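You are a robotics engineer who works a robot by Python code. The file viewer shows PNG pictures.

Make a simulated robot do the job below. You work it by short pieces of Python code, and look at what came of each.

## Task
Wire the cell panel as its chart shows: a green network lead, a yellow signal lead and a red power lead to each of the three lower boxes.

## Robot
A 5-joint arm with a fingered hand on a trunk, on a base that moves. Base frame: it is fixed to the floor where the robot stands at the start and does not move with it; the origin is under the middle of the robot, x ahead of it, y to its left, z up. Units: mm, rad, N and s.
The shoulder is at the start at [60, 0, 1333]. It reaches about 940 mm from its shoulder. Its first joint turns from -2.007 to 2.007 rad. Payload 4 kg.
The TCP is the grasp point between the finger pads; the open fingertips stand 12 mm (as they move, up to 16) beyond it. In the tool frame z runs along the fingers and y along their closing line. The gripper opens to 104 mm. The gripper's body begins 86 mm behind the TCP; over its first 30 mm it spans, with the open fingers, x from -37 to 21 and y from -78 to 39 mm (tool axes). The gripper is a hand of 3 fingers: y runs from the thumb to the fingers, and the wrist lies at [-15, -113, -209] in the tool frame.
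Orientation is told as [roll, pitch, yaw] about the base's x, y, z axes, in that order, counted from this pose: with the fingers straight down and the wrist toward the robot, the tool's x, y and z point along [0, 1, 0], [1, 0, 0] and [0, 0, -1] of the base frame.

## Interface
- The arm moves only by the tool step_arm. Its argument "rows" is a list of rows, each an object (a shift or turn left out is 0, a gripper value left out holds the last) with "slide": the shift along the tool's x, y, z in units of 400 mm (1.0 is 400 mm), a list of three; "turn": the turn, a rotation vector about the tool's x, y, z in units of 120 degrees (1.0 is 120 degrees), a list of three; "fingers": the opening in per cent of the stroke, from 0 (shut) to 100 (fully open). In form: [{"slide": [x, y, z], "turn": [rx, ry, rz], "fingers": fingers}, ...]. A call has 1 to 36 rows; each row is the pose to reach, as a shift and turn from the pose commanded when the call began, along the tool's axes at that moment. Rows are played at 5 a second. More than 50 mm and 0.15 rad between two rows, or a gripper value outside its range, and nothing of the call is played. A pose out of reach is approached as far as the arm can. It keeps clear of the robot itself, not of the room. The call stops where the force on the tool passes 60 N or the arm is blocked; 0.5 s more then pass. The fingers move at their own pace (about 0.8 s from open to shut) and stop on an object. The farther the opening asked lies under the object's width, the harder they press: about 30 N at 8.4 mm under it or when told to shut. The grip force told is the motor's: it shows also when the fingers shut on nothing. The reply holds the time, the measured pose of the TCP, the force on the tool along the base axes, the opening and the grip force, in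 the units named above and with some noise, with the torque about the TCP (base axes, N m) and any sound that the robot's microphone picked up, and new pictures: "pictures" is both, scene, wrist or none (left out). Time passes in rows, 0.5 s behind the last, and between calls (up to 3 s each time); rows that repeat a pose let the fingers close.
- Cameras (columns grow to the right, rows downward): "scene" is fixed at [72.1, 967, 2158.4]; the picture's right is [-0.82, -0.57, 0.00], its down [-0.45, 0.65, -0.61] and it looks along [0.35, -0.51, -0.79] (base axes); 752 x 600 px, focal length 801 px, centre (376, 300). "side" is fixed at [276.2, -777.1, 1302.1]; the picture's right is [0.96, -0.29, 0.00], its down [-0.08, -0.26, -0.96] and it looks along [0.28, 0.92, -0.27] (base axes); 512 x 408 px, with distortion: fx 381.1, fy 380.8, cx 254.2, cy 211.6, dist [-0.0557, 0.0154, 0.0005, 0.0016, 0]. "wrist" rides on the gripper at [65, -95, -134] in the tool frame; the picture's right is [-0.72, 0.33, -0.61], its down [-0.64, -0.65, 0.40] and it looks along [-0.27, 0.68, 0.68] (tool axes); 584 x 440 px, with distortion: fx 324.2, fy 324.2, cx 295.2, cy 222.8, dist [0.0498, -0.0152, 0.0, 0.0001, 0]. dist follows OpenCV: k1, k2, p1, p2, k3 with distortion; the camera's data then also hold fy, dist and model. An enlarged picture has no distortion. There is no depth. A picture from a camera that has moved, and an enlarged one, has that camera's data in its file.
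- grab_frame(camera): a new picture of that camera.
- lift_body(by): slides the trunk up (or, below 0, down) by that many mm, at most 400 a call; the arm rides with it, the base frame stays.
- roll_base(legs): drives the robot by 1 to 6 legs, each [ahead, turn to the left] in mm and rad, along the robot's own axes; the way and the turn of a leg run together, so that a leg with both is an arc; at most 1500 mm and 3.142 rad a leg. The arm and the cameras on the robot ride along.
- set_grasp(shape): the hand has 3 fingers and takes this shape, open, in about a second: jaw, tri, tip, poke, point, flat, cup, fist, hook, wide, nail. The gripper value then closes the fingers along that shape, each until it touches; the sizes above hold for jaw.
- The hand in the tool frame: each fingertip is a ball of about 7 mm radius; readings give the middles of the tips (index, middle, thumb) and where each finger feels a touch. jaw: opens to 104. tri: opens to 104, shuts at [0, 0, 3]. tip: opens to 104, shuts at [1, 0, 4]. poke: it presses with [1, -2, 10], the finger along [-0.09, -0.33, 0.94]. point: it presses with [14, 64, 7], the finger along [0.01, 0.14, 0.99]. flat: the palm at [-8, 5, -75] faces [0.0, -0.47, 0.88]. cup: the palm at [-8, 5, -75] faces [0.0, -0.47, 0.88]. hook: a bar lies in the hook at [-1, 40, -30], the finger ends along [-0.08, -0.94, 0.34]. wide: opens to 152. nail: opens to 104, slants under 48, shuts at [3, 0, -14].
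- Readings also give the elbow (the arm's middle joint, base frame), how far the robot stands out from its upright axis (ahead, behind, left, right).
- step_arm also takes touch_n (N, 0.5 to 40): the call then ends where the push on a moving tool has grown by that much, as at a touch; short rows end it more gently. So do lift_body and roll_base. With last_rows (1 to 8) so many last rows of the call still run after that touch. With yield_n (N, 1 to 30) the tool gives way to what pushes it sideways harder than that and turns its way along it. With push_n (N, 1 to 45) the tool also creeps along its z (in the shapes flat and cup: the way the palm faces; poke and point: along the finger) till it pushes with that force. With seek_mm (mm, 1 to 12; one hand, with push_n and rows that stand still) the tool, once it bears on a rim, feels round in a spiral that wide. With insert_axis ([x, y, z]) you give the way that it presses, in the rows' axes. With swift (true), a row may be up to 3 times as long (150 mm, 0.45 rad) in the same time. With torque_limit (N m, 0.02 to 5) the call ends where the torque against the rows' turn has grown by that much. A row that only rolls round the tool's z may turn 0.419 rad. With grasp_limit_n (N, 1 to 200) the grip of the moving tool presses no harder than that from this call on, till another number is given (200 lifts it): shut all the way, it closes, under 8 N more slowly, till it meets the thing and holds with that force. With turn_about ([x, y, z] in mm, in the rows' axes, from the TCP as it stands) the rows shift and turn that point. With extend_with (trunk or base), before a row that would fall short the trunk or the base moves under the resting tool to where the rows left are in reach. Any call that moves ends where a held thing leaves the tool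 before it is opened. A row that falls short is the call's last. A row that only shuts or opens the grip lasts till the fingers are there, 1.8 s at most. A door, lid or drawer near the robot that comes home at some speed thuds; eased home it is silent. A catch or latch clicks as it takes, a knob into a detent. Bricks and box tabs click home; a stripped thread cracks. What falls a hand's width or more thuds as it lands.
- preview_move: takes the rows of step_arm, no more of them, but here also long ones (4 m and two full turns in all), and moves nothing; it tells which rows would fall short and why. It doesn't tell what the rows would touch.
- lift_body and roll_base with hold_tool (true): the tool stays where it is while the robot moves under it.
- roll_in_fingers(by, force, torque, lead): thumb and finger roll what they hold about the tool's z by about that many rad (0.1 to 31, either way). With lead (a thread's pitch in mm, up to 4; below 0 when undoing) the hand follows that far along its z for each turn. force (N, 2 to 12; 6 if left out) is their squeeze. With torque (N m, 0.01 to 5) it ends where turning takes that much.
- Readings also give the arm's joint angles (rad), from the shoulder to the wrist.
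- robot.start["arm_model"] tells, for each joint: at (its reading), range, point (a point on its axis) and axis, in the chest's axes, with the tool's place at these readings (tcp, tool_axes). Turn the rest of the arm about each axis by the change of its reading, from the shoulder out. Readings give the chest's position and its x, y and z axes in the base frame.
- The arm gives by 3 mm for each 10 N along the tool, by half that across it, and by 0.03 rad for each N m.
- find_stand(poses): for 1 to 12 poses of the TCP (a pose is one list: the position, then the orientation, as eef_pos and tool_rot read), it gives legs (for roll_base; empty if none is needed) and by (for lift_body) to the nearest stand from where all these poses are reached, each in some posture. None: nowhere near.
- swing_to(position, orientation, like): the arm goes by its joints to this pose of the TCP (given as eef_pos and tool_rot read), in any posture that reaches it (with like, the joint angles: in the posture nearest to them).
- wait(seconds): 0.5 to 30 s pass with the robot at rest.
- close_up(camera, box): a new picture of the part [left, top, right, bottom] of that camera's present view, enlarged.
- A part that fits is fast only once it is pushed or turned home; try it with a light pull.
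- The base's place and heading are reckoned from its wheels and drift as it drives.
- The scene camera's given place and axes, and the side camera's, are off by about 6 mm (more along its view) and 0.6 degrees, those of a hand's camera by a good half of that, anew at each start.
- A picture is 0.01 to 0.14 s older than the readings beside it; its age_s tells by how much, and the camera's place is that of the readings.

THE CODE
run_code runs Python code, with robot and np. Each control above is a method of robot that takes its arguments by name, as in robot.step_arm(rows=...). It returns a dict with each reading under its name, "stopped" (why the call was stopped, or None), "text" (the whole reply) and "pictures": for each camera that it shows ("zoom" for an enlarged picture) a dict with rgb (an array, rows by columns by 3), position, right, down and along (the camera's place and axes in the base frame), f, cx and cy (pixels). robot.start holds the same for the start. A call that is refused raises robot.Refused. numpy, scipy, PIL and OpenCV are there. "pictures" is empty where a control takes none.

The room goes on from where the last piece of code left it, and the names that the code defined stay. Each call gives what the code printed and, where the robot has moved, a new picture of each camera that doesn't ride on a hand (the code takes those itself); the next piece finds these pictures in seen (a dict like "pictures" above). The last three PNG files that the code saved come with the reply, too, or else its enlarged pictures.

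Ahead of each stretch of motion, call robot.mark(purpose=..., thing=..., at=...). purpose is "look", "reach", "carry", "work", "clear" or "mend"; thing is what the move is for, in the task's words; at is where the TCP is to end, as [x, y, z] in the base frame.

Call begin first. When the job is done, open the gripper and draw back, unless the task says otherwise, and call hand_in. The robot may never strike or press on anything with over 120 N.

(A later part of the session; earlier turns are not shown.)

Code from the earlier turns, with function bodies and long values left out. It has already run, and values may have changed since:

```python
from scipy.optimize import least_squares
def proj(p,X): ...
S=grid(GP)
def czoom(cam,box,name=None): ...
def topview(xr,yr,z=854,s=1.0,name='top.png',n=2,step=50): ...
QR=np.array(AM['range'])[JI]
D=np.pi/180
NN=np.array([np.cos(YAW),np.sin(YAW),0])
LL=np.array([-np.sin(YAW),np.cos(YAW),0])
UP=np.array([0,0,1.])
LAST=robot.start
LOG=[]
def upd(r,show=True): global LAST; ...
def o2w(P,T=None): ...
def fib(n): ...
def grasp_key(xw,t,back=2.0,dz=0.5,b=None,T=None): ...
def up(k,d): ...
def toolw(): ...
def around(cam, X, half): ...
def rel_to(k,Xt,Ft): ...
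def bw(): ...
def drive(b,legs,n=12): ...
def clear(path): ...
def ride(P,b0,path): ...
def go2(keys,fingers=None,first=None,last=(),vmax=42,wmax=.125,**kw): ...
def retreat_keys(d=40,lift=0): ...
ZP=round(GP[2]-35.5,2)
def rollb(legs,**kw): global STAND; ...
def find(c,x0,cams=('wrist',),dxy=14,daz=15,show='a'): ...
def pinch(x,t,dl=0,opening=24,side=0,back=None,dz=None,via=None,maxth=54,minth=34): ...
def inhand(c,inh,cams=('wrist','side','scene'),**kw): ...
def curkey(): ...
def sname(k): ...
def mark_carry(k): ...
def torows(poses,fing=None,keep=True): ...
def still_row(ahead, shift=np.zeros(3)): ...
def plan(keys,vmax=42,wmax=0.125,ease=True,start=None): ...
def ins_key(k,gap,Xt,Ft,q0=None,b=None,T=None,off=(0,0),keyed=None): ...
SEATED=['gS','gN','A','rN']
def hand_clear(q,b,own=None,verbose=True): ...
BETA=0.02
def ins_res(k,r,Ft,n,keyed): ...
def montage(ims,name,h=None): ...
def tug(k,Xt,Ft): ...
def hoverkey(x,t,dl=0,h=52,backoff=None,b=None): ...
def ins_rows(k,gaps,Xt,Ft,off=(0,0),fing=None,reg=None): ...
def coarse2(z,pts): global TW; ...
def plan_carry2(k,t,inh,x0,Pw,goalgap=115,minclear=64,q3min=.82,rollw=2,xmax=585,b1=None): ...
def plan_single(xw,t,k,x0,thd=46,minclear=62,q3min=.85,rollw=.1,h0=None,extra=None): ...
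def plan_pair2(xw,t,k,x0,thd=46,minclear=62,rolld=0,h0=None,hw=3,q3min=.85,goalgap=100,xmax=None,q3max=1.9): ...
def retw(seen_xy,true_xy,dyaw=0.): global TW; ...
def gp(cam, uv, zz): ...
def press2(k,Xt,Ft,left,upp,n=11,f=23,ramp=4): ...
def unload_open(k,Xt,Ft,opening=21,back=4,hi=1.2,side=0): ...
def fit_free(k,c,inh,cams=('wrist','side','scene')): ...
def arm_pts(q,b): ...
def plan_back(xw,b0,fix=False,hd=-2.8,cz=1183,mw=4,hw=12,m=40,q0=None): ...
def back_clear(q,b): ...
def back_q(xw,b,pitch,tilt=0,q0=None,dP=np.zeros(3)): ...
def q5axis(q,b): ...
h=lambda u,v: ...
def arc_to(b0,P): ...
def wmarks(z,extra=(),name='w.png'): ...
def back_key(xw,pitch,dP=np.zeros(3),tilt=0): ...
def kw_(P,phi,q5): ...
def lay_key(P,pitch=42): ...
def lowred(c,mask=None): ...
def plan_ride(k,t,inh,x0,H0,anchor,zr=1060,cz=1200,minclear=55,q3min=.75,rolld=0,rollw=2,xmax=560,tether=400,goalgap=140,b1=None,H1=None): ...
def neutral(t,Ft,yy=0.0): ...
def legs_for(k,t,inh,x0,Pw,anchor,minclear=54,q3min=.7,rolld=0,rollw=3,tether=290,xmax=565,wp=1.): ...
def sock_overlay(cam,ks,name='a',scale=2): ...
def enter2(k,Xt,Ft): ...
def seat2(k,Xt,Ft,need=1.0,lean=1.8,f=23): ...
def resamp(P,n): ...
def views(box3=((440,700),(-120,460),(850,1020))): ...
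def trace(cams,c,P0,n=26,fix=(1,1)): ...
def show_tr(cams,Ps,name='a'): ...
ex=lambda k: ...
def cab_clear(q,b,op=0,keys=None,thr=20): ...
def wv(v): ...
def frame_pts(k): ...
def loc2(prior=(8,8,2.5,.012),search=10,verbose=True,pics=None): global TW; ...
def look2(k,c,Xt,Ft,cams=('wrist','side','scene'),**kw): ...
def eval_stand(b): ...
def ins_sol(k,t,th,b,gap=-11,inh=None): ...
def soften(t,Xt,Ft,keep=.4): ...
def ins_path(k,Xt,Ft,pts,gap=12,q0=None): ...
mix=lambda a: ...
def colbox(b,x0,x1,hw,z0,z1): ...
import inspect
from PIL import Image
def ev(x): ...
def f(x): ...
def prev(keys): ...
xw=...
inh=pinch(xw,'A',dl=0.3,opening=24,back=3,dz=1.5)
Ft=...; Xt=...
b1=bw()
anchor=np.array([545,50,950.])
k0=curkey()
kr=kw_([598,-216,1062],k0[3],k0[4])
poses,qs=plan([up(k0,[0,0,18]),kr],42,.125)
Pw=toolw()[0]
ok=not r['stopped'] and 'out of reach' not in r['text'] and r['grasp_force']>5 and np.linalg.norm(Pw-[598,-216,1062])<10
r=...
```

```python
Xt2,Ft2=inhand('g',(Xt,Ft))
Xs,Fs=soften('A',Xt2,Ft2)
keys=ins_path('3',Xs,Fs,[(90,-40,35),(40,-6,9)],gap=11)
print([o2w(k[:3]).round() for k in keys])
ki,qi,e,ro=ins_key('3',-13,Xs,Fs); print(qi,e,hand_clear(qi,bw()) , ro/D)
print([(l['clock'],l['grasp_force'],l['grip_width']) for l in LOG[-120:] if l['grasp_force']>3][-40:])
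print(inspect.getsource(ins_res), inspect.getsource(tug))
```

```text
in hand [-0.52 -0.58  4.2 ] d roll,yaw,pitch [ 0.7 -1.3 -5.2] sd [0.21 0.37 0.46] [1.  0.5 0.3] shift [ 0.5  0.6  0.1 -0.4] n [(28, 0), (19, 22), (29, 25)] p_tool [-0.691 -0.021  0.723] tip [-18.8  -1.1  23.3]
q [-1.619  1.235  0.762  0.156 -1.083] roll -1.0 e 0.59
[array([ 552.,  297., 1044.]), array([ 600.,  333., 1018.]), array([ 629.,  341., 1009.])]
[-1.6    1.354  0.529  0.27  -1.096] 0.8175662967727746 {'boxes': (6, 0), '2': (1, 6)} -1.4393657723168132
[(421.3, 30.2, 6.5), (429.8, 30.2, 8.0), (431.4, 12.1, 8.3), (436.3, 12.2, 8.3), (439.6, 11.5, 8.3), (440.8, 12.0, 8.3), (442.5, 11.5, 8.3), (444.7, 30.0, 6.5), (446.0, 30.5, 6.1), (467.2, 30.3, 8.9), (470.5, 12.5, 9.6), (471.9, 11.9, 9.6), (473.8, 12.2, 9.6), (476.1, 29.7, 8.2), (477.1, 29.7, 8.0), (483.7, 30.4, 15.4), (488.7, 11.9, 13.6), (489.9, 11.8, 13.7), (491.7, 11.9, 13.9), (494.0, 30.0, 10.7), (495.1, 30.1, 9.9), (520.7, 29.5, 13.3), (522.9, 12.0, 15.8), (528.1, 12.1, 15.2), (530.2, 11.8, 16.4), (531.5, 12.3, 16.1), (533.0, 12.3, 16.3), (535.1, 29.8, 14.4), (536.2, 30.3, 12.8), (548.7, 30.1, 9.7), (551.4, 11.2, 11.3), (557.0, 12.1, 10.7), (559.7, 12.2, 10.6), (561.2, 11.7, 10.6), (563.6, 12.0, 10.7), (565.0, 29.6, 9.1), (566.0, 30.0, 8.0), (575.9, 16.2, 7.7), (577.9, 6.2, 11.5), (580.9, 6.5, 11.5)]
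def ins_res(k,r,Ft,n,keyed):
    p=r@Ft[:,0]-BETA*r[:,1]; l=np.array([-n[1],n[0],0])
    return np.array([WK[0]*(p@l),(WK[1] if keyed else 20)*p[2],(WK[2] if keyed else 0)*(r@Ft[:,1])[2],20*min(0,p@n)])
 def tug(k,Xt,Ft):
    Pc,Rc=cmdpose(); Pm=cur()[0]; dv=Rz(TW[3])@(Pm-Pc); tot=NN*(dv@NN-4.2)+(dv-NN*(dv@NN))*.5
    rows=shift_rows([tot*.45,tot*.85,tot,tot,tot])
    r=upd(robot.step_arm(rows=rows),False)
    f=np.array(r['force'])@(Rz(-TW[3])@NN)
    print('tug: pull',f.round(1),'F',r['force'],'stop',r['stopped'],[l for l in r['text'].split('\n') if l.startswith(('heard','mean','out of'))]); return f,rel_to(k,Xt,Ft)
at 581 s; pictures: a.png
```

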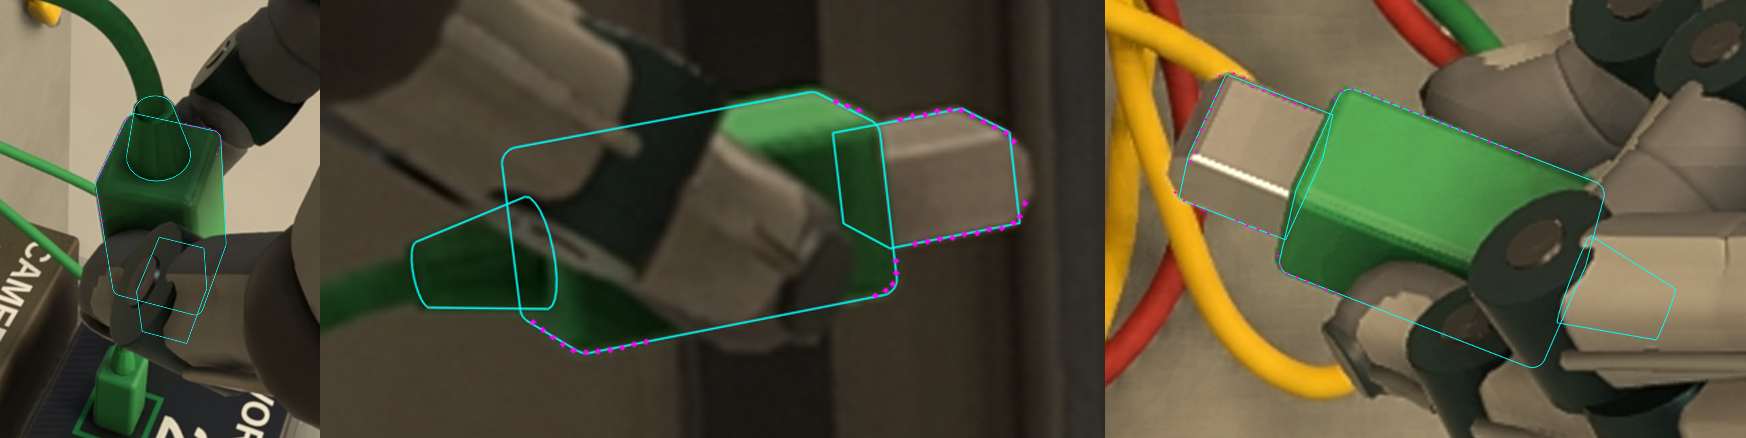

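```python
r=go2(keys,grasp_limit_n=24)
v=look2('3','g',Xt2,Ft2)
```

```text
t 583.7 stop None P [609.1, 415.3, 1009.1] rot [-0.831, 0.02, 1.773] F [-0.4, -0.3, -0.1] M [-0.02, 0.01, 0.02] w 8.8 gf 10.3
    ['touch: [[1.2, 6.7, 3.6], -, [2.6, -9.0, 2.6]]', "joints allow a turn about the tool's z of: [0.0, 0.0]", 'stops so far: 3']
loc2 shift [ 0.078 -1.053 -0.721 -0.002] {'cN': 2.5, 'cS': 9.2, '2': 2.0, '3': 6.1, 'cP': 9.6, 'gN': 3.7}
in hand [ 0.84 -1.41  4.46] d roll,yaw,pitch [ 1.4 -1.4  1.5] sd [0.22 0.38 0.49] [1.1 0.9 0.4] shift [ 0.2 -0.2 -0.3 -0.3] n [(30, 0), (16, 11), (15, 19)] p_tool [-0.671 -0.045  0.74 ] tip [-16.9  -2.6  24. ]
tip vs 3: depth -12.9 left -1.8 up -1.3 | yaw -1.9 pitch up -0.1 roll -0.5
skew 3.0
at 584 s; pictures: scene, side, a.png
```

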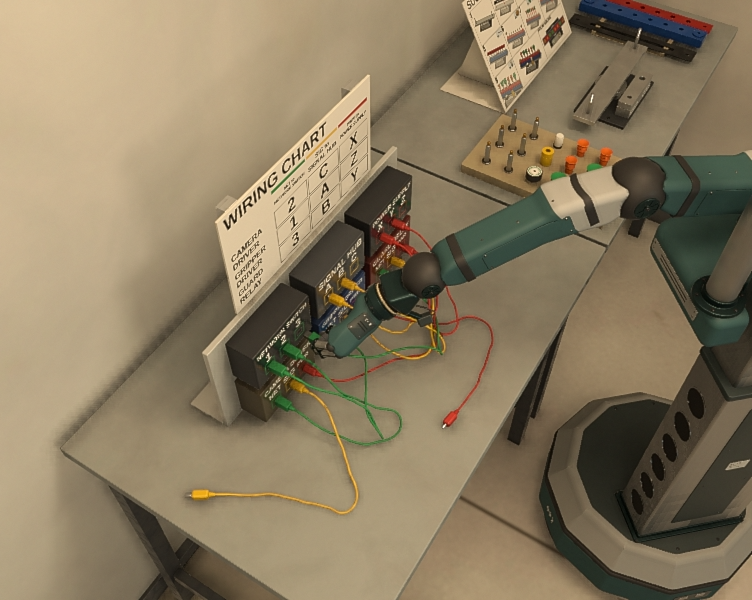

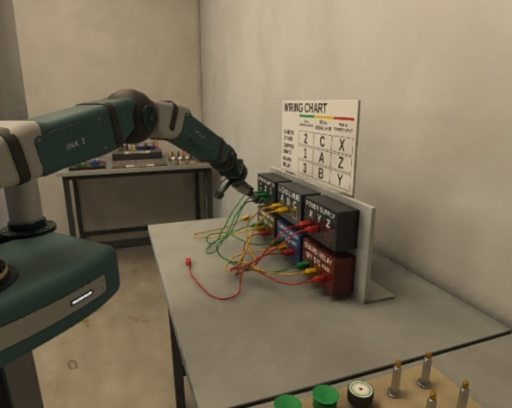

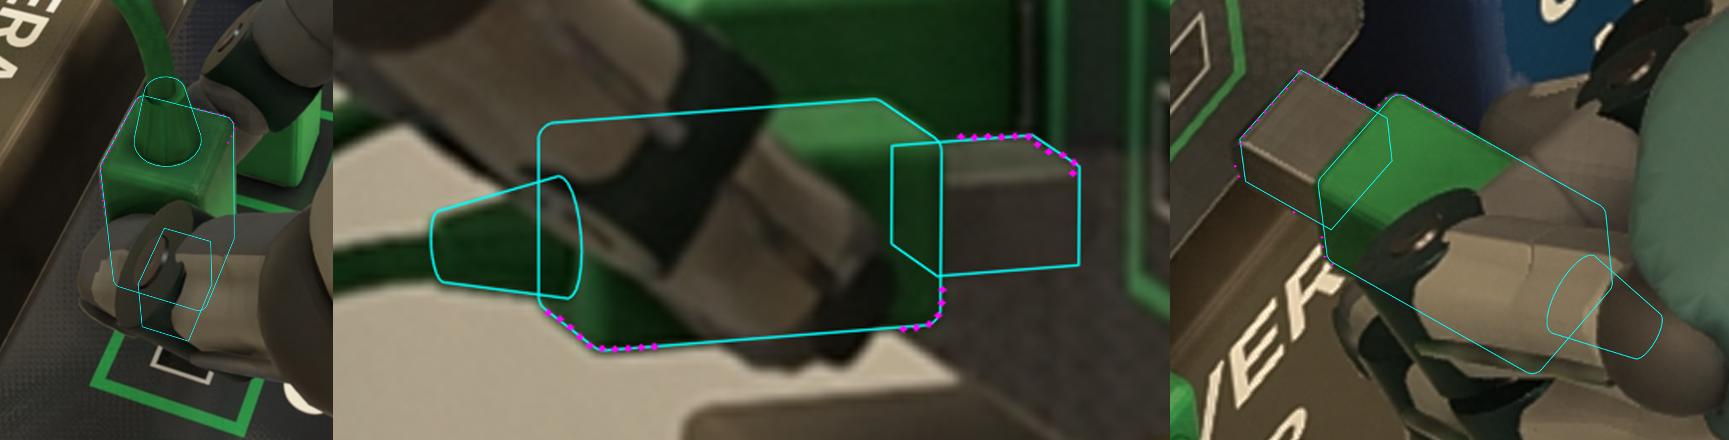

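```python
Xt,Ft=v
f=seat2('3',Xt,Ft,lean=1.8)
print(f, SEATED)
montage([around(cm,S['3']-15*NN,50)['rgb'] for cm in ('wrist','side','scene')],'a',h=440)
```

```text
tip vs 3: depth -12.9 left -1.8 up -1.3 | yaw -1.9 pitch up -0.1 roll -0.5
tip vs 3: depth -2.7 left -0.4 up -0.4 | yaw -1.4 pitch up 1.4 roll -1.0
enter: stop True F [0.8, -0.5, 0.9] gf 21.7 []
tip vs 3: depth -1.6 left -0.1 up -0.1 | yaw -1.4 pitch up 1.4 roll -1.0
NOT ENTERED
False ['gS', 'gN', 'A', 'rN', 'cP', 'X', 'cN', 'cS', '2', '1', 'gP', 'rS', 'B', 'rP', 'Y']
at 586 s; pictures: scene, side, a.png
```

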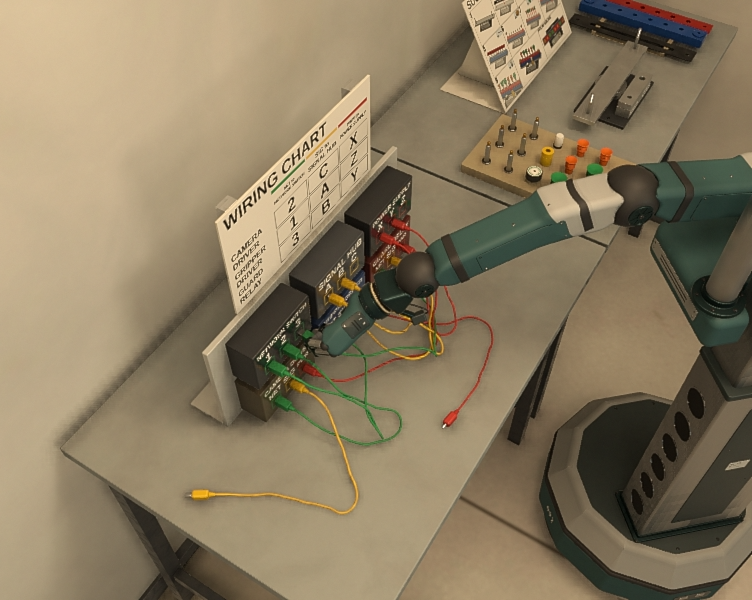

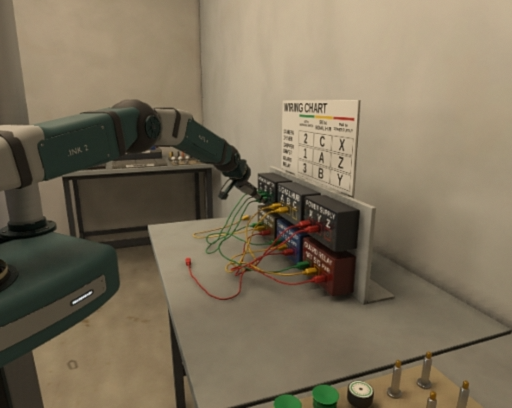

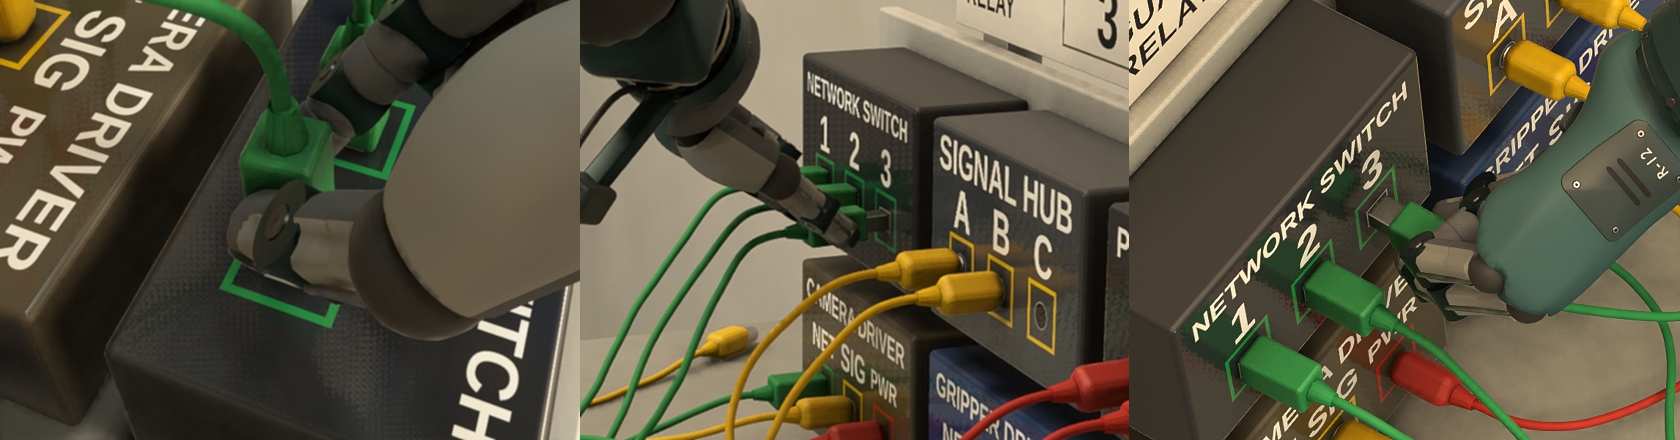

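```python
print(LAST['stopped'], LOG[-2]['stopped'], LOG[-2]['force'], LOG[-2]['grasp_force'])
v=look2('3','g',Xt,Ft)
tipw=S['3']
montage([around(cm,S['3']-3*NN,17)['rgb'] for cm in ('side','scene')],'b',h=600)
```

```text
stopped in row 4: the force on the tool changed by as much as was asked; the commanded pose now lies on the row's line, as far along as the tool got None [-1.5, -0.8, 0.1] 10.8
loc2 shift [ 1.797  0.015 -1.242  0.002] {'cN': 1.9, 'cS': 9.7, '2': 5.8, '3': 4.9, 'cP': 10.3, 'gN': 4.0}
in hand [ 0.67 -1.11  3.89] d roll,yaw,pitch [-0.7 -0.  -1.1] sd [0.22 0.37 0.48] [1.  0.7 0.4] shift [ 0.  -0.6 -0.7 -0.4] n [(31, 0), (18, 23), (17, 26)] p_tool [-0.685 -0.046  0.727] tip [-17.4  -2.3  23.1]
tip vs 3: depth -0.4 left 0.6 up -0.3 | yaw -1.2 pitch up 2.5 roll -1.7
skew 3.5
at 586 s; pictures: a.png, b.png
```

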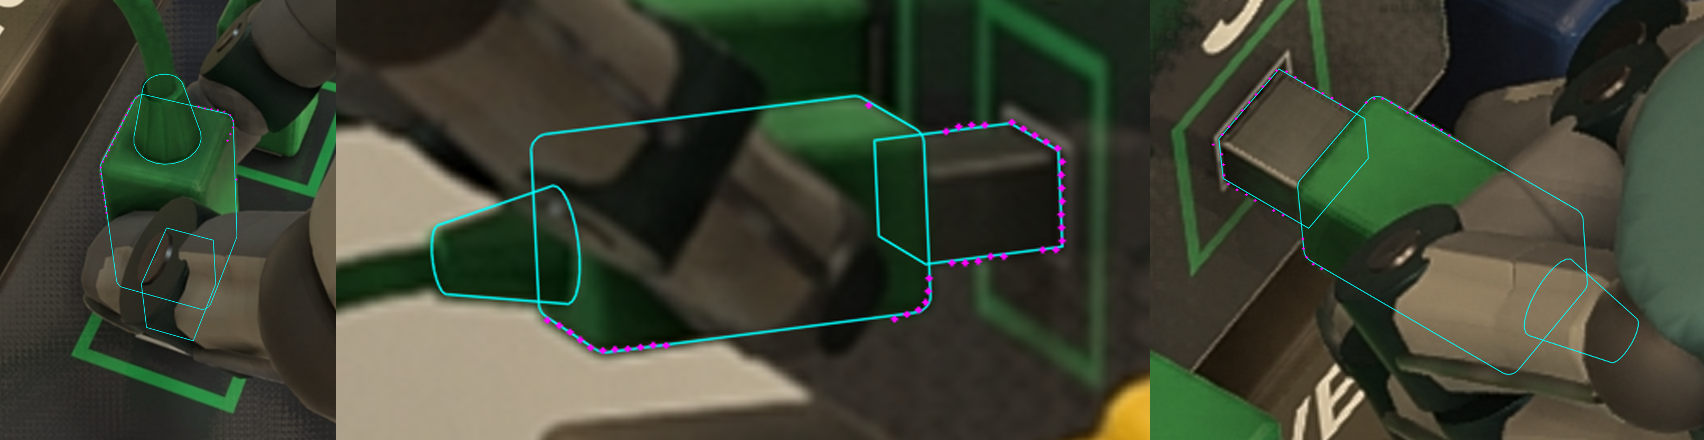

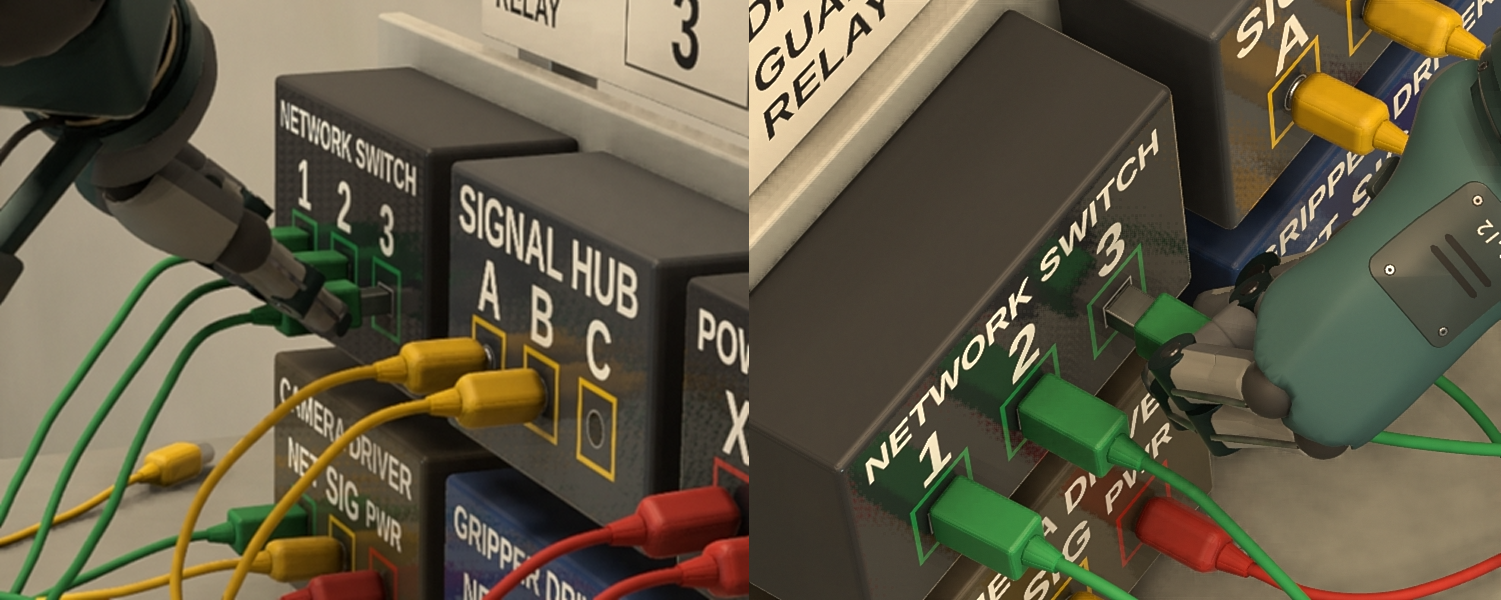

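```python
Xt,Ft=v
r=upd(robot.step_arm(rows=ins_rows('3',[0.2,-1,-2.5,-4,-5.5],Xt,Ft,reg=40),touch_n=4.5),False)
print(r['stopped'],r['force'],r['grasp_force']); vv=rel_to('3',Xt,Ft)
if vv[0]>1.5:
    Pw,Rw=toolw(); p=Rw@Ft[:,0]; y=Rw[:,1]; y=y-NN*(y@NN)
    lat=(p-NN*(p@NN)-BETA*y)*26*.75-1.8*y-0.8*(vv[1]*LL+vv[2]*UP); print('lateral',(lat@LL).round(1),lat[2].round(1))
    snap,vv=press2('3',Xt,Ft,lat@LL,lat[2],f=23,ramp=2,n=10)
    if snap: f,vv=tug('3',Xt,Ft); SEATED.append('3')
montage([around(cm,S['3']-15*NN,50)['rgb'] for cm in ('wrist','side','scene')],'a',h=440)
```

```text
None [-4.3, -1.2, 0.1] 24.5
tip vs 3: depth 4.3 left 0.6 up 0.6 | yaw -1.4 pitch up 2.5 roll -2.0
lateral -3.2 0.4
press: stop None gf 30.1 w 8.9 ['heard: snap']
wrench at socket: F [-23.1  -1.2  -1.5] M [-0.014  0.008  0.174]
tip vs 3: depth 14.9 left 1.2 up 0.8 | yaw -1.7 pitch up 2.6 roll -2.2
tug: pull 4.1 F [4.1, 0.2, 0.0] stop None ['mean force: [1.69, -0.22, -0.44]']
tip vs 3: depth 12.4 left -0.2 up 0.5 | yaw -1.6 pitch up 2.5 roll -1.8
at 592 s; pictures: scene, side, a.png
```

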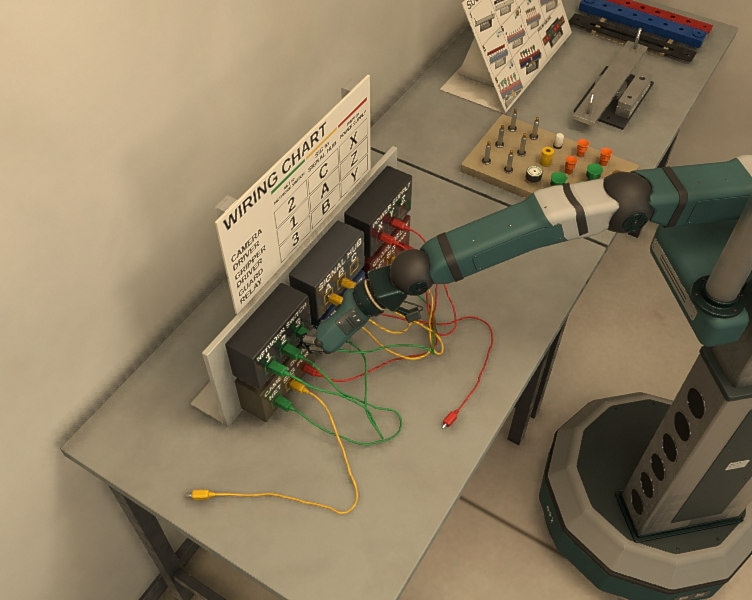

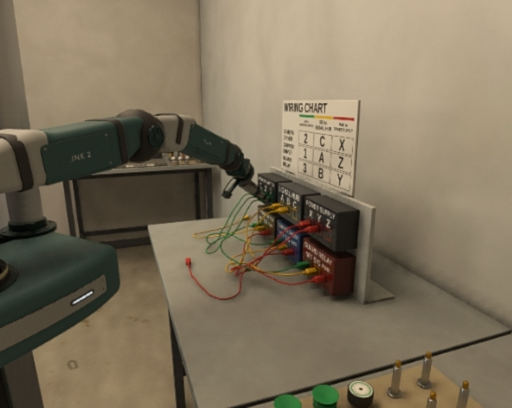

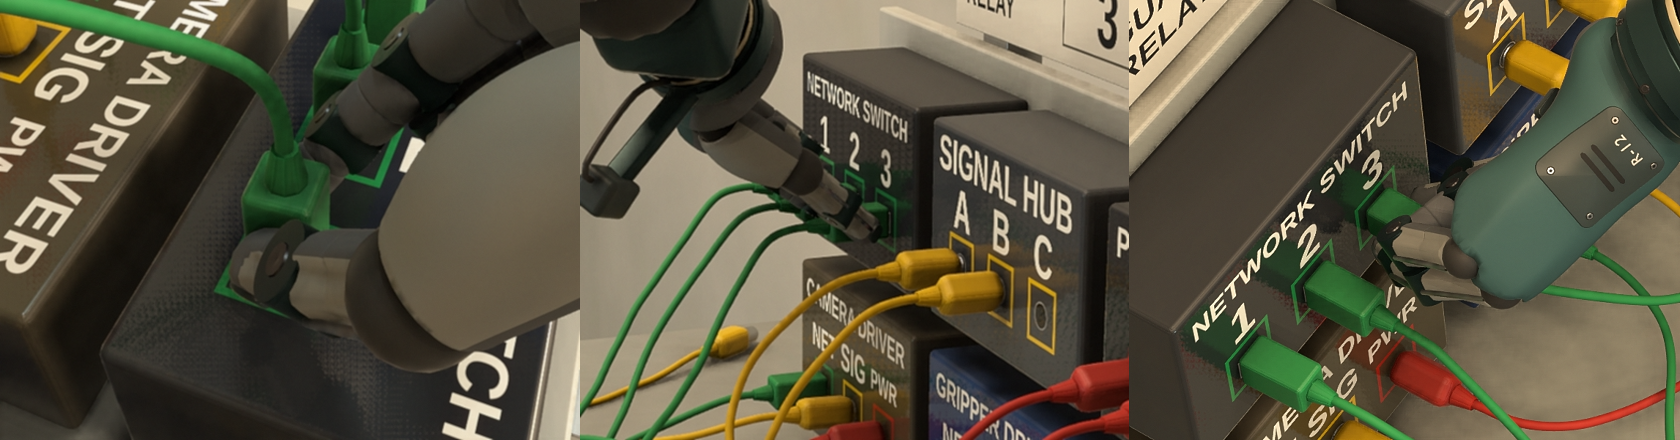

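```python
xR3=find('r',np.array([392,262,ZP,81*D]),cams=('side','scene'),dxy=15,daz=15)
topview((330,760),(-160,480),s=1.6)
b=bw()
for dl in (0,5,10,15,20):
    kg,th,e,qg=grasp_key(xR3+[0,0,0,dl*D],'B'); print('dl',dl,'th',round(th/D,1),qg,round(e,2))
for th in (40,45,50):
    ki,qi,e2,ro=ins_sol('Z','B',th*D,b); print(th,'roll',round(ro/D,1),qi,round(e2,2),hand_clear(qi,b))
print(QR)
```

```text
r [391.579 262.68  858.625] az 84.8 med 0.16 rms 0.28 [78, 70]
   score 0.74 moved [-0.4  0.7]
dl 0 th 88.4 [-1.712  1.449  1.632 -1.487  1.554] 20.78
dl 5 th 88.4 [-1.72   1.449  1.631 -1.486  1.554] 4.91
dl 10 th 61.2 [-1.718  1.176  1.814 -1.024  1.251] 0.0
dl 15 th 47.3 [-1.718  1.075  1.813 -0.745  1.064] 0.0
dl 20 th 38.2 [-1.719  1.029  1.782 -0.562  0.918] 0.0
40 roll 56.7 [-1.156  0.71   1.709  0.163  2.446] 0.0 {'boxes': (10, 0), 'Y': (21, 0)}
45 roll 61.0 [-1.161  0.708  1.759  0.048  2.542] 0.0 {'boxes': (9, 0), 'Y': (22, 0)}
50 roll 65.8 [-1.167  0.711  1.801 -0.063  2.648] 0.0 {'boxes': (9, 0), 'Y': (23, 0)}
[[-1.955  1.955]
 [-0.314  2.705]
 [ 0.035  2.566]
 [-2.007  2.007]
 [-3.002  3.002]]
at 592 s; pictures: a.png, top.png
```

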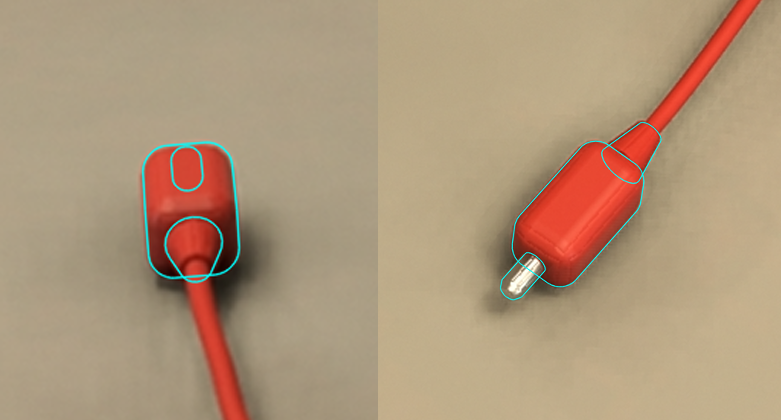

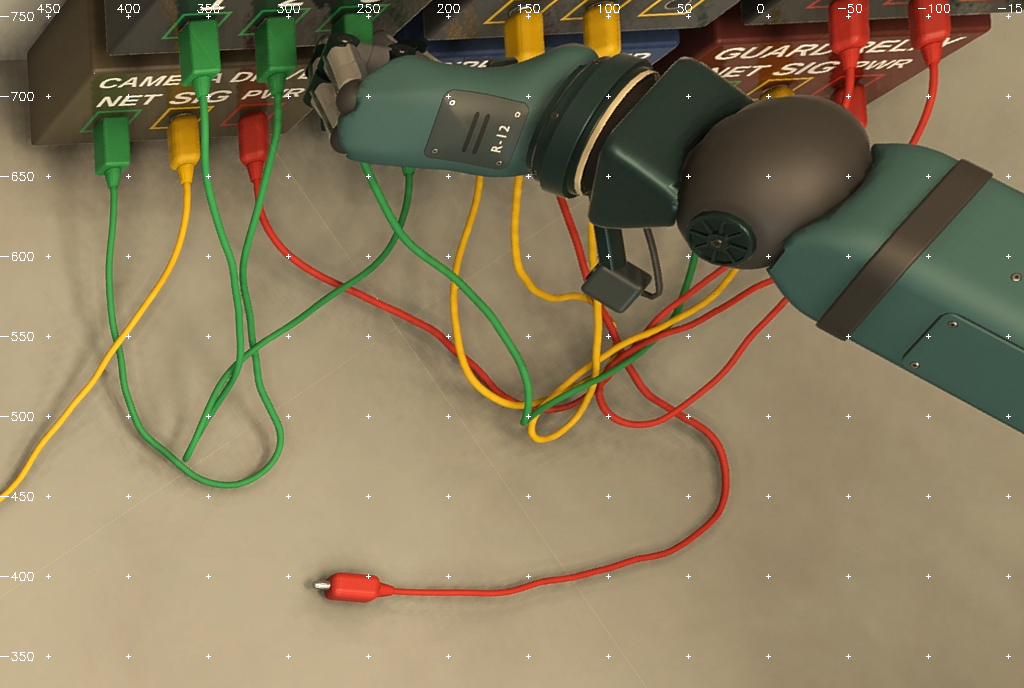

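```python
z1=czoom('side',[190,215,300,305]); z2=czoom('scene',[385,290,495,380])
montage([z1['rgb'],z2['rgb']],'a',h=600); print(z1['rgb'].shape,z2['rgb'].shape)
```

```text
(410, 512, 3) (600, 752, 3)
at 592 s; pictures: a.png
```

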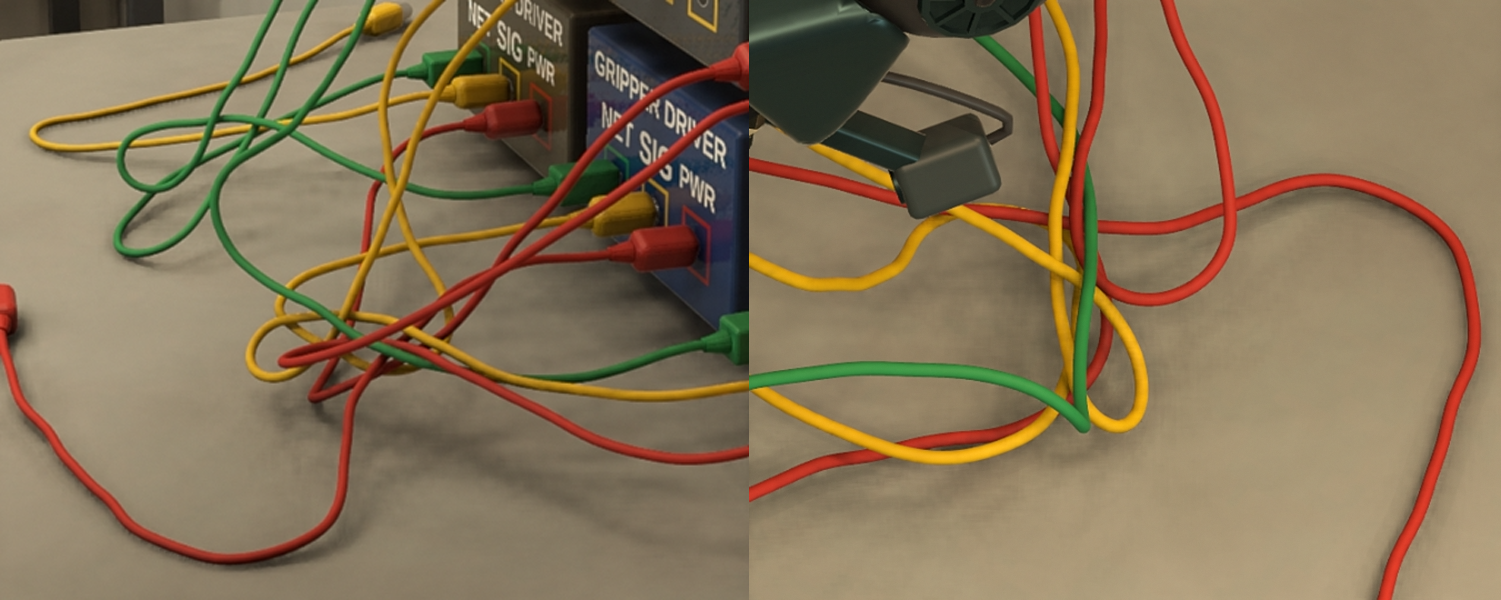

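```python
def tri2(c1,uv1,c2,uv2):
    s=least_squares(lambda P:np.r_[proj(c1,P[None])[0]-uv1,proj(c2,P[None])[0]-uv2],np.array([500,150,900.])); return s.x,np.abs(s.fun).max()
k=410/600
Pg=tri2(z1,np.array([218,228])*k,z2,np.array([338,425])); Py=tri2(z1,np.array([248,355])*k,z2,np.array([375,428])); Pr=tri2(z1,np.array([280,360])*k,z2,np.array([400,300])); print(Pg,Py,Pr)
CAB2={'G3':np.array([S['3']-45*NN,S['3']-90*NN+[0,-10,-8],[520,255,965],Pg[0],[490,150,890],[560,90,870]]),'Y3':np.array([S['B']-45*NN,[560,200,980],[510,180,900],Py[0],[520,120,890]]),
 'G1':np.array([S['2']-45*NN,[560,385,985],[510,370,920],[462,335,865],[480,400,858]]),'G2':np.array([S['1']-45*NN,[560,428,985],[500,410,920],[455,400,900],[520,350,900]])}
CAB=CAB2
kpre=hoverkey(xR3,'B',dl=16)
kg,th,e,qg=grasp_key(xR3+[0,0,0,16*D],'B',dz=1.5,back=2); print(cab_clear(qg,bw(),6,thr=40))
k0=curkey(); print(k0,kpre,o2w(kpre[:3]))
via=[kw_([500,262,1065],(k0[3]+kpre[3])/2,-.3),kw_([415,235,985],kpre[3],.85)]
poses,qs=plan(retreat_keys(55,8)+via+[kpre],44,.13); print(len(poses))
for q,p in zip(qs,poses): print(o2w(p[0]).round(),q.round(2),cab_clear(q,bw(),6),hand_clear(q,bw(),'3'))
print(robot.preview_move(rows=torows(poses))['text'])
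```

```text
(array([475.742, 189.606, 914.86 ]), np.float64(0.15749037041902625)) (array([480.33 , 157.311, 871.14 ]), np.float64(0.21997597193686147)) (array([492.261, 123.413, 884.982]), np.float64(10.821939188264054))
theta 45.3 q [-1.718  1.059  1.81  -0.701  1.033] 0.0
{'G3': (24, 14, [476, 192, 917])}
[ 632.5    420.7   1010.4      2.143   -1.119] [388.062 268.203 915.764   2.168   1.033] [389.615 226.056 914.874]
21
[ 640.  343. 1020.] [-1.62  1.24  0.72  0.19 -1.12] {'G3': (16, 0, [624, 340, 1007]), 'G1': (11, 6, [622, 383, 1007])} {'boxes': (19, 0), '2': (6, 6)}
[ 619.  342. 1047.] [-1.63  1.13  0.87  0.15 -1.12] {} {}
[ 586.  331. 1059.] [-1.65  0.99  1.09  0.06 -1.04] {} {}
[ 566.  316. 1061.] [-1.65  0.91  1.23  0.01 -0.92] {} {}
[ 550.  302. 1063.] [-1.65  0.85  1.34 -0.03 -0.79] {} {}
[ 537.  290. 1064.] [-1.65  0.8   1.42 -0.07 -0.67] {} {}
[ 524.  279. 1064.] [-1.65  0.75  1.5  -0.1  -0.55] {} {}
[ 512.  269. 1065.] [-1.65  0.71  1.57 -0.13 -0.42] {} {}
[ 500.  262. 1065.] [-1.65  0.68  1.63 -0.15 -0.3 ] {} {}
[ 489.  258. 1064.] [-1.65  0.66  1.68 -0.18 -0.18] {} {}
[ 479.  254. 1061.] [-1.65  0.64  1.72 -0.2  -0.05] {} {}
[ 470.  251. 1056.] [-1.65  0.64  1.75 -0.23  0.07] {} {}
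[ 462.  248. 1049.] [-1.65  0.63  1.79 -0.26  0.2 ] {} {}
[ 454.  246. 1041.] [-1.65  0.64  1.82 -0.3   0.32] {} {}
[ 446.  244. 1032.] [-1.65  0.64  1.86 -0.34  0.45] {} {}
[ 438.  242. 1020.] [-1.66  0.66  1.89 -0.38  0.58] {} {}
[ 428.  239. 1006.] [-1.66  0.68  1.92 -0.43  0.7 ] {} {}
[417. 236. 988.] [-1.67  0.71  1.96 -0.5   0.83] {} {}
[402. 231. 955.] [-1.68  0.78  1.99 -0.6   0.95] {} {}
[393. 227. 927.] [-1.69  0.85  1.99 -0.67  1.01] {} {}
[390. 226. 915.] [-1.69  0.89  1.99 -0.7   1.03] {} {}
every row is in reach
fingertips at the last pose, as now bent (base frame): [[396.0, 275.0, 914.0], [399.0, 221.0, 951.0], [372.0, 267.0, 915.0]]
at 592 s; pictures: scene, side
```

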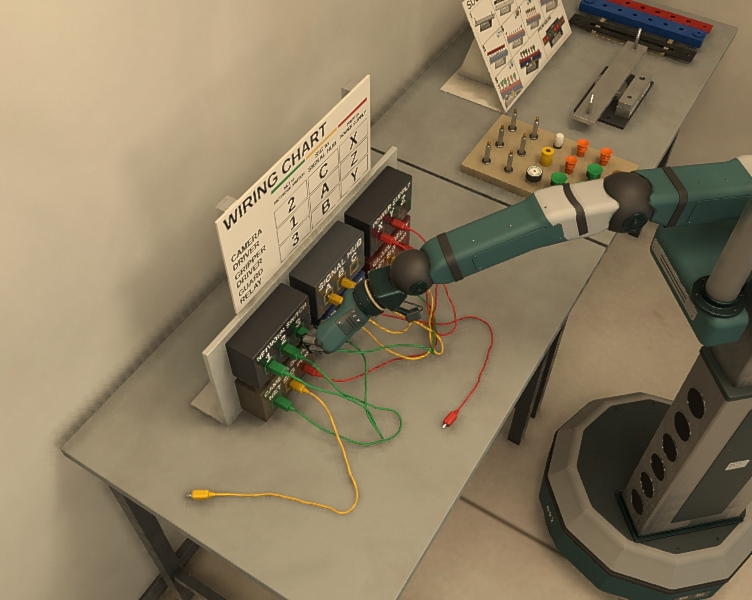

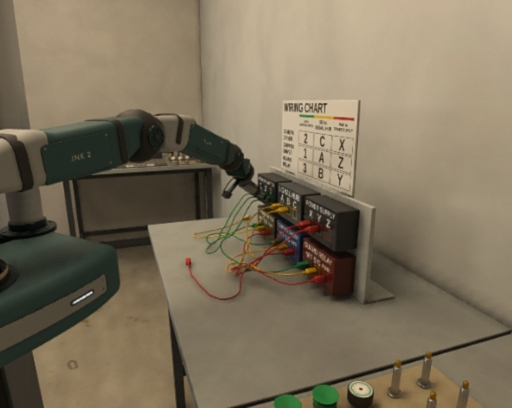

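```python
robot.mark(purpose='clear',thing="plug in the "+sname('3'),at=[float(v) for v in retreat_keys(55,8)[1][:3]])
rows=[dict(still_row(0),fingers=20.)]+torows(poses[:2],20,keep=False)
r=upd(robot.step_arm(rows=rows),False); print(r['stopped'],r['force'])
robot.mark(purpose='reach',thing="free plug of the gripper driver's red power lead",at=[float(v) for v in kg[:3]])
poses2,qs2=plan(via+[kpre],44,.13)
r=upd(robot.step_arm(rows=torows(poses2,27,keep=False)))
xw=find('r',xR3,cams=('wrist',),dxy=14,daz=8)
montage([around(cm,S['3']-15*NN,50)['rgb'] for cm in ('side','scene')],'b',h=440)
```

```text
None [0.0, 0.1, 0.5]
t 597.1 stop None P [388.3, 269.9, 916.3] rot [0.789, 0.001, 0.302] F [-0.6, 0.0, 0.5] M [0.02, 0.01, -0.01] w 27.9 gf 0.0
    ["joints allow a turn about the tool's z of: [0.0, 0.0]", 'stops so far: 3']
r [391.914 263.342 858.62 ] az 85.2 med 0.03 rms 0.06 [47]
   score 0.53 moved [0.3 0.7]
at 597 s; pictures: scene, side, a.png, b.png
```

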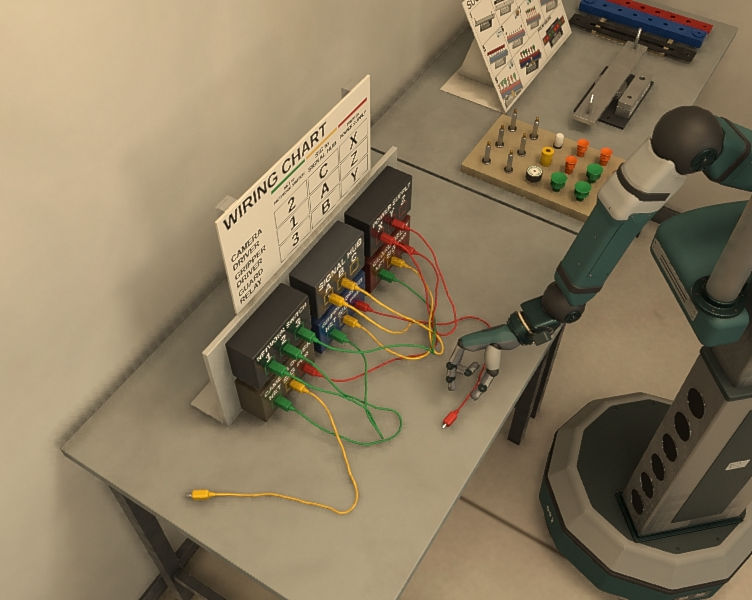

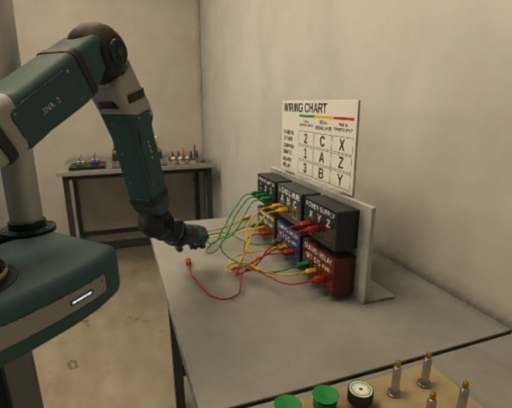

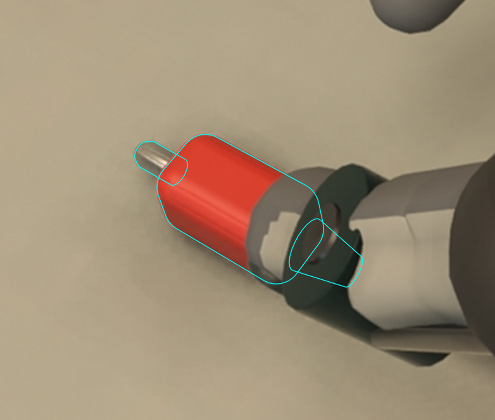

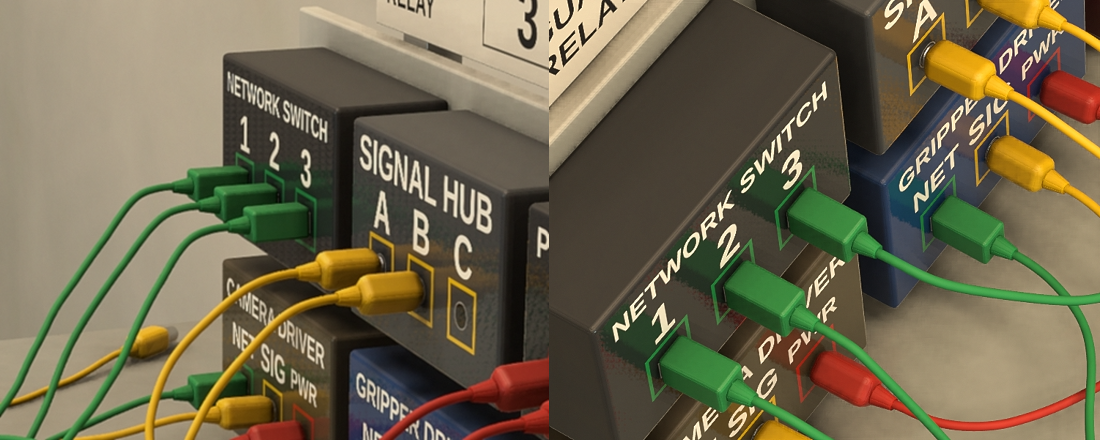

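```python
inh=pinch(xw,'B',dl=16,opening=27,back=2.2,dz=1.4)
if inh is not None: Xt,Ft=inhand('r',inh); Fn=neutral('B',Ft); print(Xt,Ft[:,0])
```

```text
theta 44.5
down: F [-0.8, -0.1, -0.1] touch None err [-1.  -1.9 -0.1] None
shut: F [-0.1, 0.3, 0.9] gf 29.6 w 9.3 touch [[0.7, 7.1, 4.5], None, [0.0, -9.0, 2.8]] [[1.0, 10.1, 4.3], [-9.1, -2.3, -51.4], [-0.5, -14.0, 2.1]]
in hand [ 1.29 -1.71  7.09] d roll,yaw,pitch [-4.5  7.6  1. ] sd [0.21 0.33 0.49] [1.3 0.5 1. ] shift [ 0.  -0.7 -0.1  0.1] n [(45, 23), (14, 0), (54, 20)] p_tool [0.698 0.007 0.716] tip [19.7 -1.5 26. ]
[ 1.286 -1.711  7.088] [0.698 0.007 0.716]
at 600 s; pictures: scene, side, a.png
```

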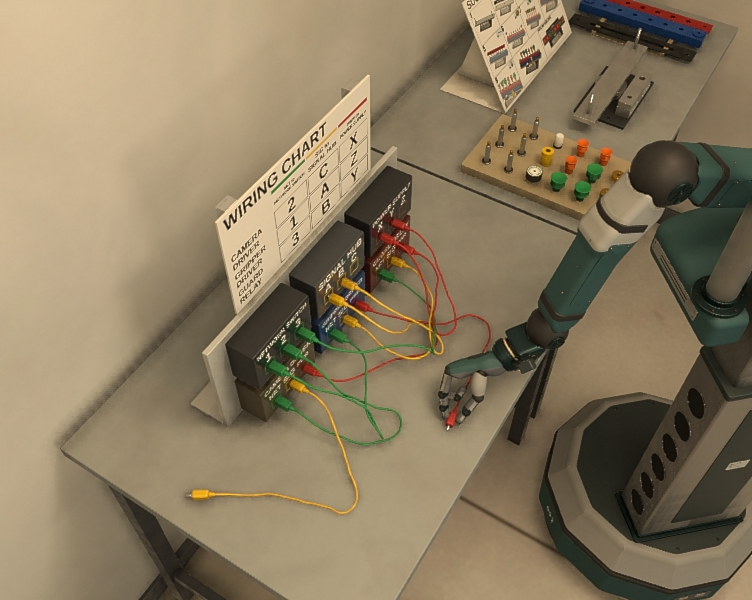

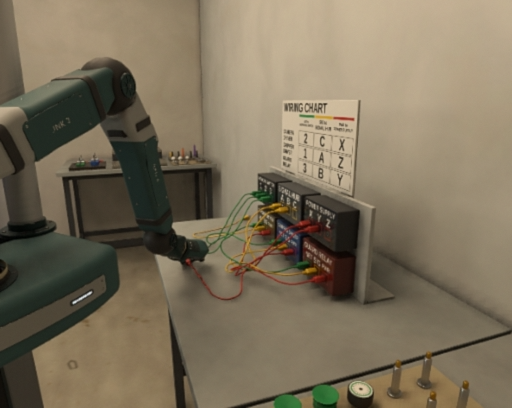

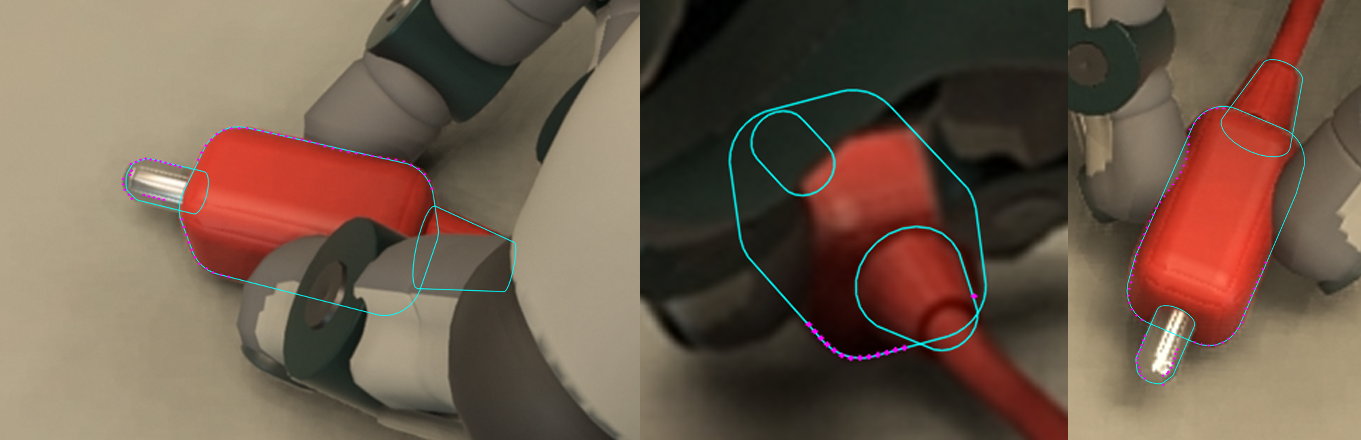

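```python
ki,qi,e2,ro=ins_sol('Z','B',None,bw(),inh=(Xt,Fn)); print(qi,ro/D)
ks=ins_path('Z',Xt,Fn,[(110,5,25),(42,-2,6)],gap=11,q0=qi)
k0=curkey(); print(k0,ks)
def mix(H,f): return kw_(H,k0[3]+(ks[0][3]-k0[3])*f,k0[4]+(ks[0][4]-k0[4])*f)
keys=[up(k0,[0,0,22]),mix([405,215,960],.2),mix([460,90,1030],.62)]+ks
poses,qs=plan(keys,42,.125); print(len(poses))
CAB['R2']=np.array([S['Y']-45*NN,[580,30,985],[530,80,920],[492,123,885],[520,60,875],[600,-10,880]])
for q,p in zip(qs,poses): print(o2w(p[0]).round(),q.round(2),cab_clear(q,bw(),0),hand_clear(q,bw()))
print(robot.preview_move(rows=torows(poses))['text'])
```

```text
[-1.16   0.71   1.763  0.032  2.556] 61.612298291801416
q [-1.172  0.667  1.849 -0.014  2.571] roll 62.2 e 0.0
[386.    298.5   863.4     2.175   1.023] [array([ 575.829,   42.905, 1033.661,    2.478,    2.667]), array([ 643.937,   48.713, 1014.867,    2.498,    2.591]), array([ 674.022,   56.455, 1008.918,    2.502,    2.571])]
22
[392. 256. 879.] [-1.72  1.01  1.84 -0.67  1.02] {} {'table': (18, 0)}
[393. 251. 909.] [-1.71  0.92  1.89 -0.63  1.07] {} {}
[397. 238. 932.] [-1.69  0.85  1.95 -0.59  1.18] {} {}
[402. 224. 950.] [-1.67  0.79  2.   -0.56  1.29] {} {}
[407. 209. 966.] [-1.65  0.73  2.04 -0.53  1.39] {} {}
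[413. 193. 981.] [-1.63  0.68  2.08 -0.5   1.49] {} {}
[420. 175. 994.] [-1.6   0.63  2.12 -0.47  1.59] {} {}
[ 428.  157. 1006.] [-1.57  0.58  2.16 -0.44  1.69] {} {}
[ 436.  138. 1016.] [-1.54  0.54  2.19 -0.41  1.79] {} {}
[ 445.  120. 1024.] [-1.51  0.5   2.22 -0.38  1.88] {} {}
[ 454.  102. 1029.] [-1.48  0.47  2.24 -0.36  1.98] {} {}
[ 463.   84. 1030.] [-1.45  0.46  2.25 -0.34  2.07] {} {}
[ 472.   67. 1031.] [-1.42  0.45  2.26 -0.32  2.17] {} {}
[ 480.   50. 1031.] [-1.4   0.44  2.27 -0.31  2.27] {} {}
[ 489.   33. 1032.] [-1.37  0.43  2.28 -0.29  2.37] {} {}
[ 499.   16. 1032.] [-1.34  0.42  2.28 -0.27  2.46] {} {}
[ 510.   -0. 1032.] [-1.31  0.42  2.27 -0.24  2.55] {} {}
[ 528.  -17. 1033.] [-1.27  0.43  2.24 -0.19  2.64] {} {}
[ 566.  -25. 1029.] [-1.23  0.49  2.12 -0.12  2.65] {} {}
[ 604.  -27. 1016.] [-1.19  0.58  2.   -0.08  2.6 ] {} {}
[ 631.  -25. 1010.] [-1.18  0.64  1.89 -0.03  2.58] {} {}
[ 643.  -23. 1008.] [-1.17  0.67  1.85 -0.01  2.57] {} {'Y': (25, 0)}
every row is in reach
fingertips at the last pose, as now bent (base frame): [[678.0, 55.0, 999.0], [636.0, 25.0, 1026.0], [674.0, 66.0, 1020.0]]
at 600 s; pictures: scene, side
```

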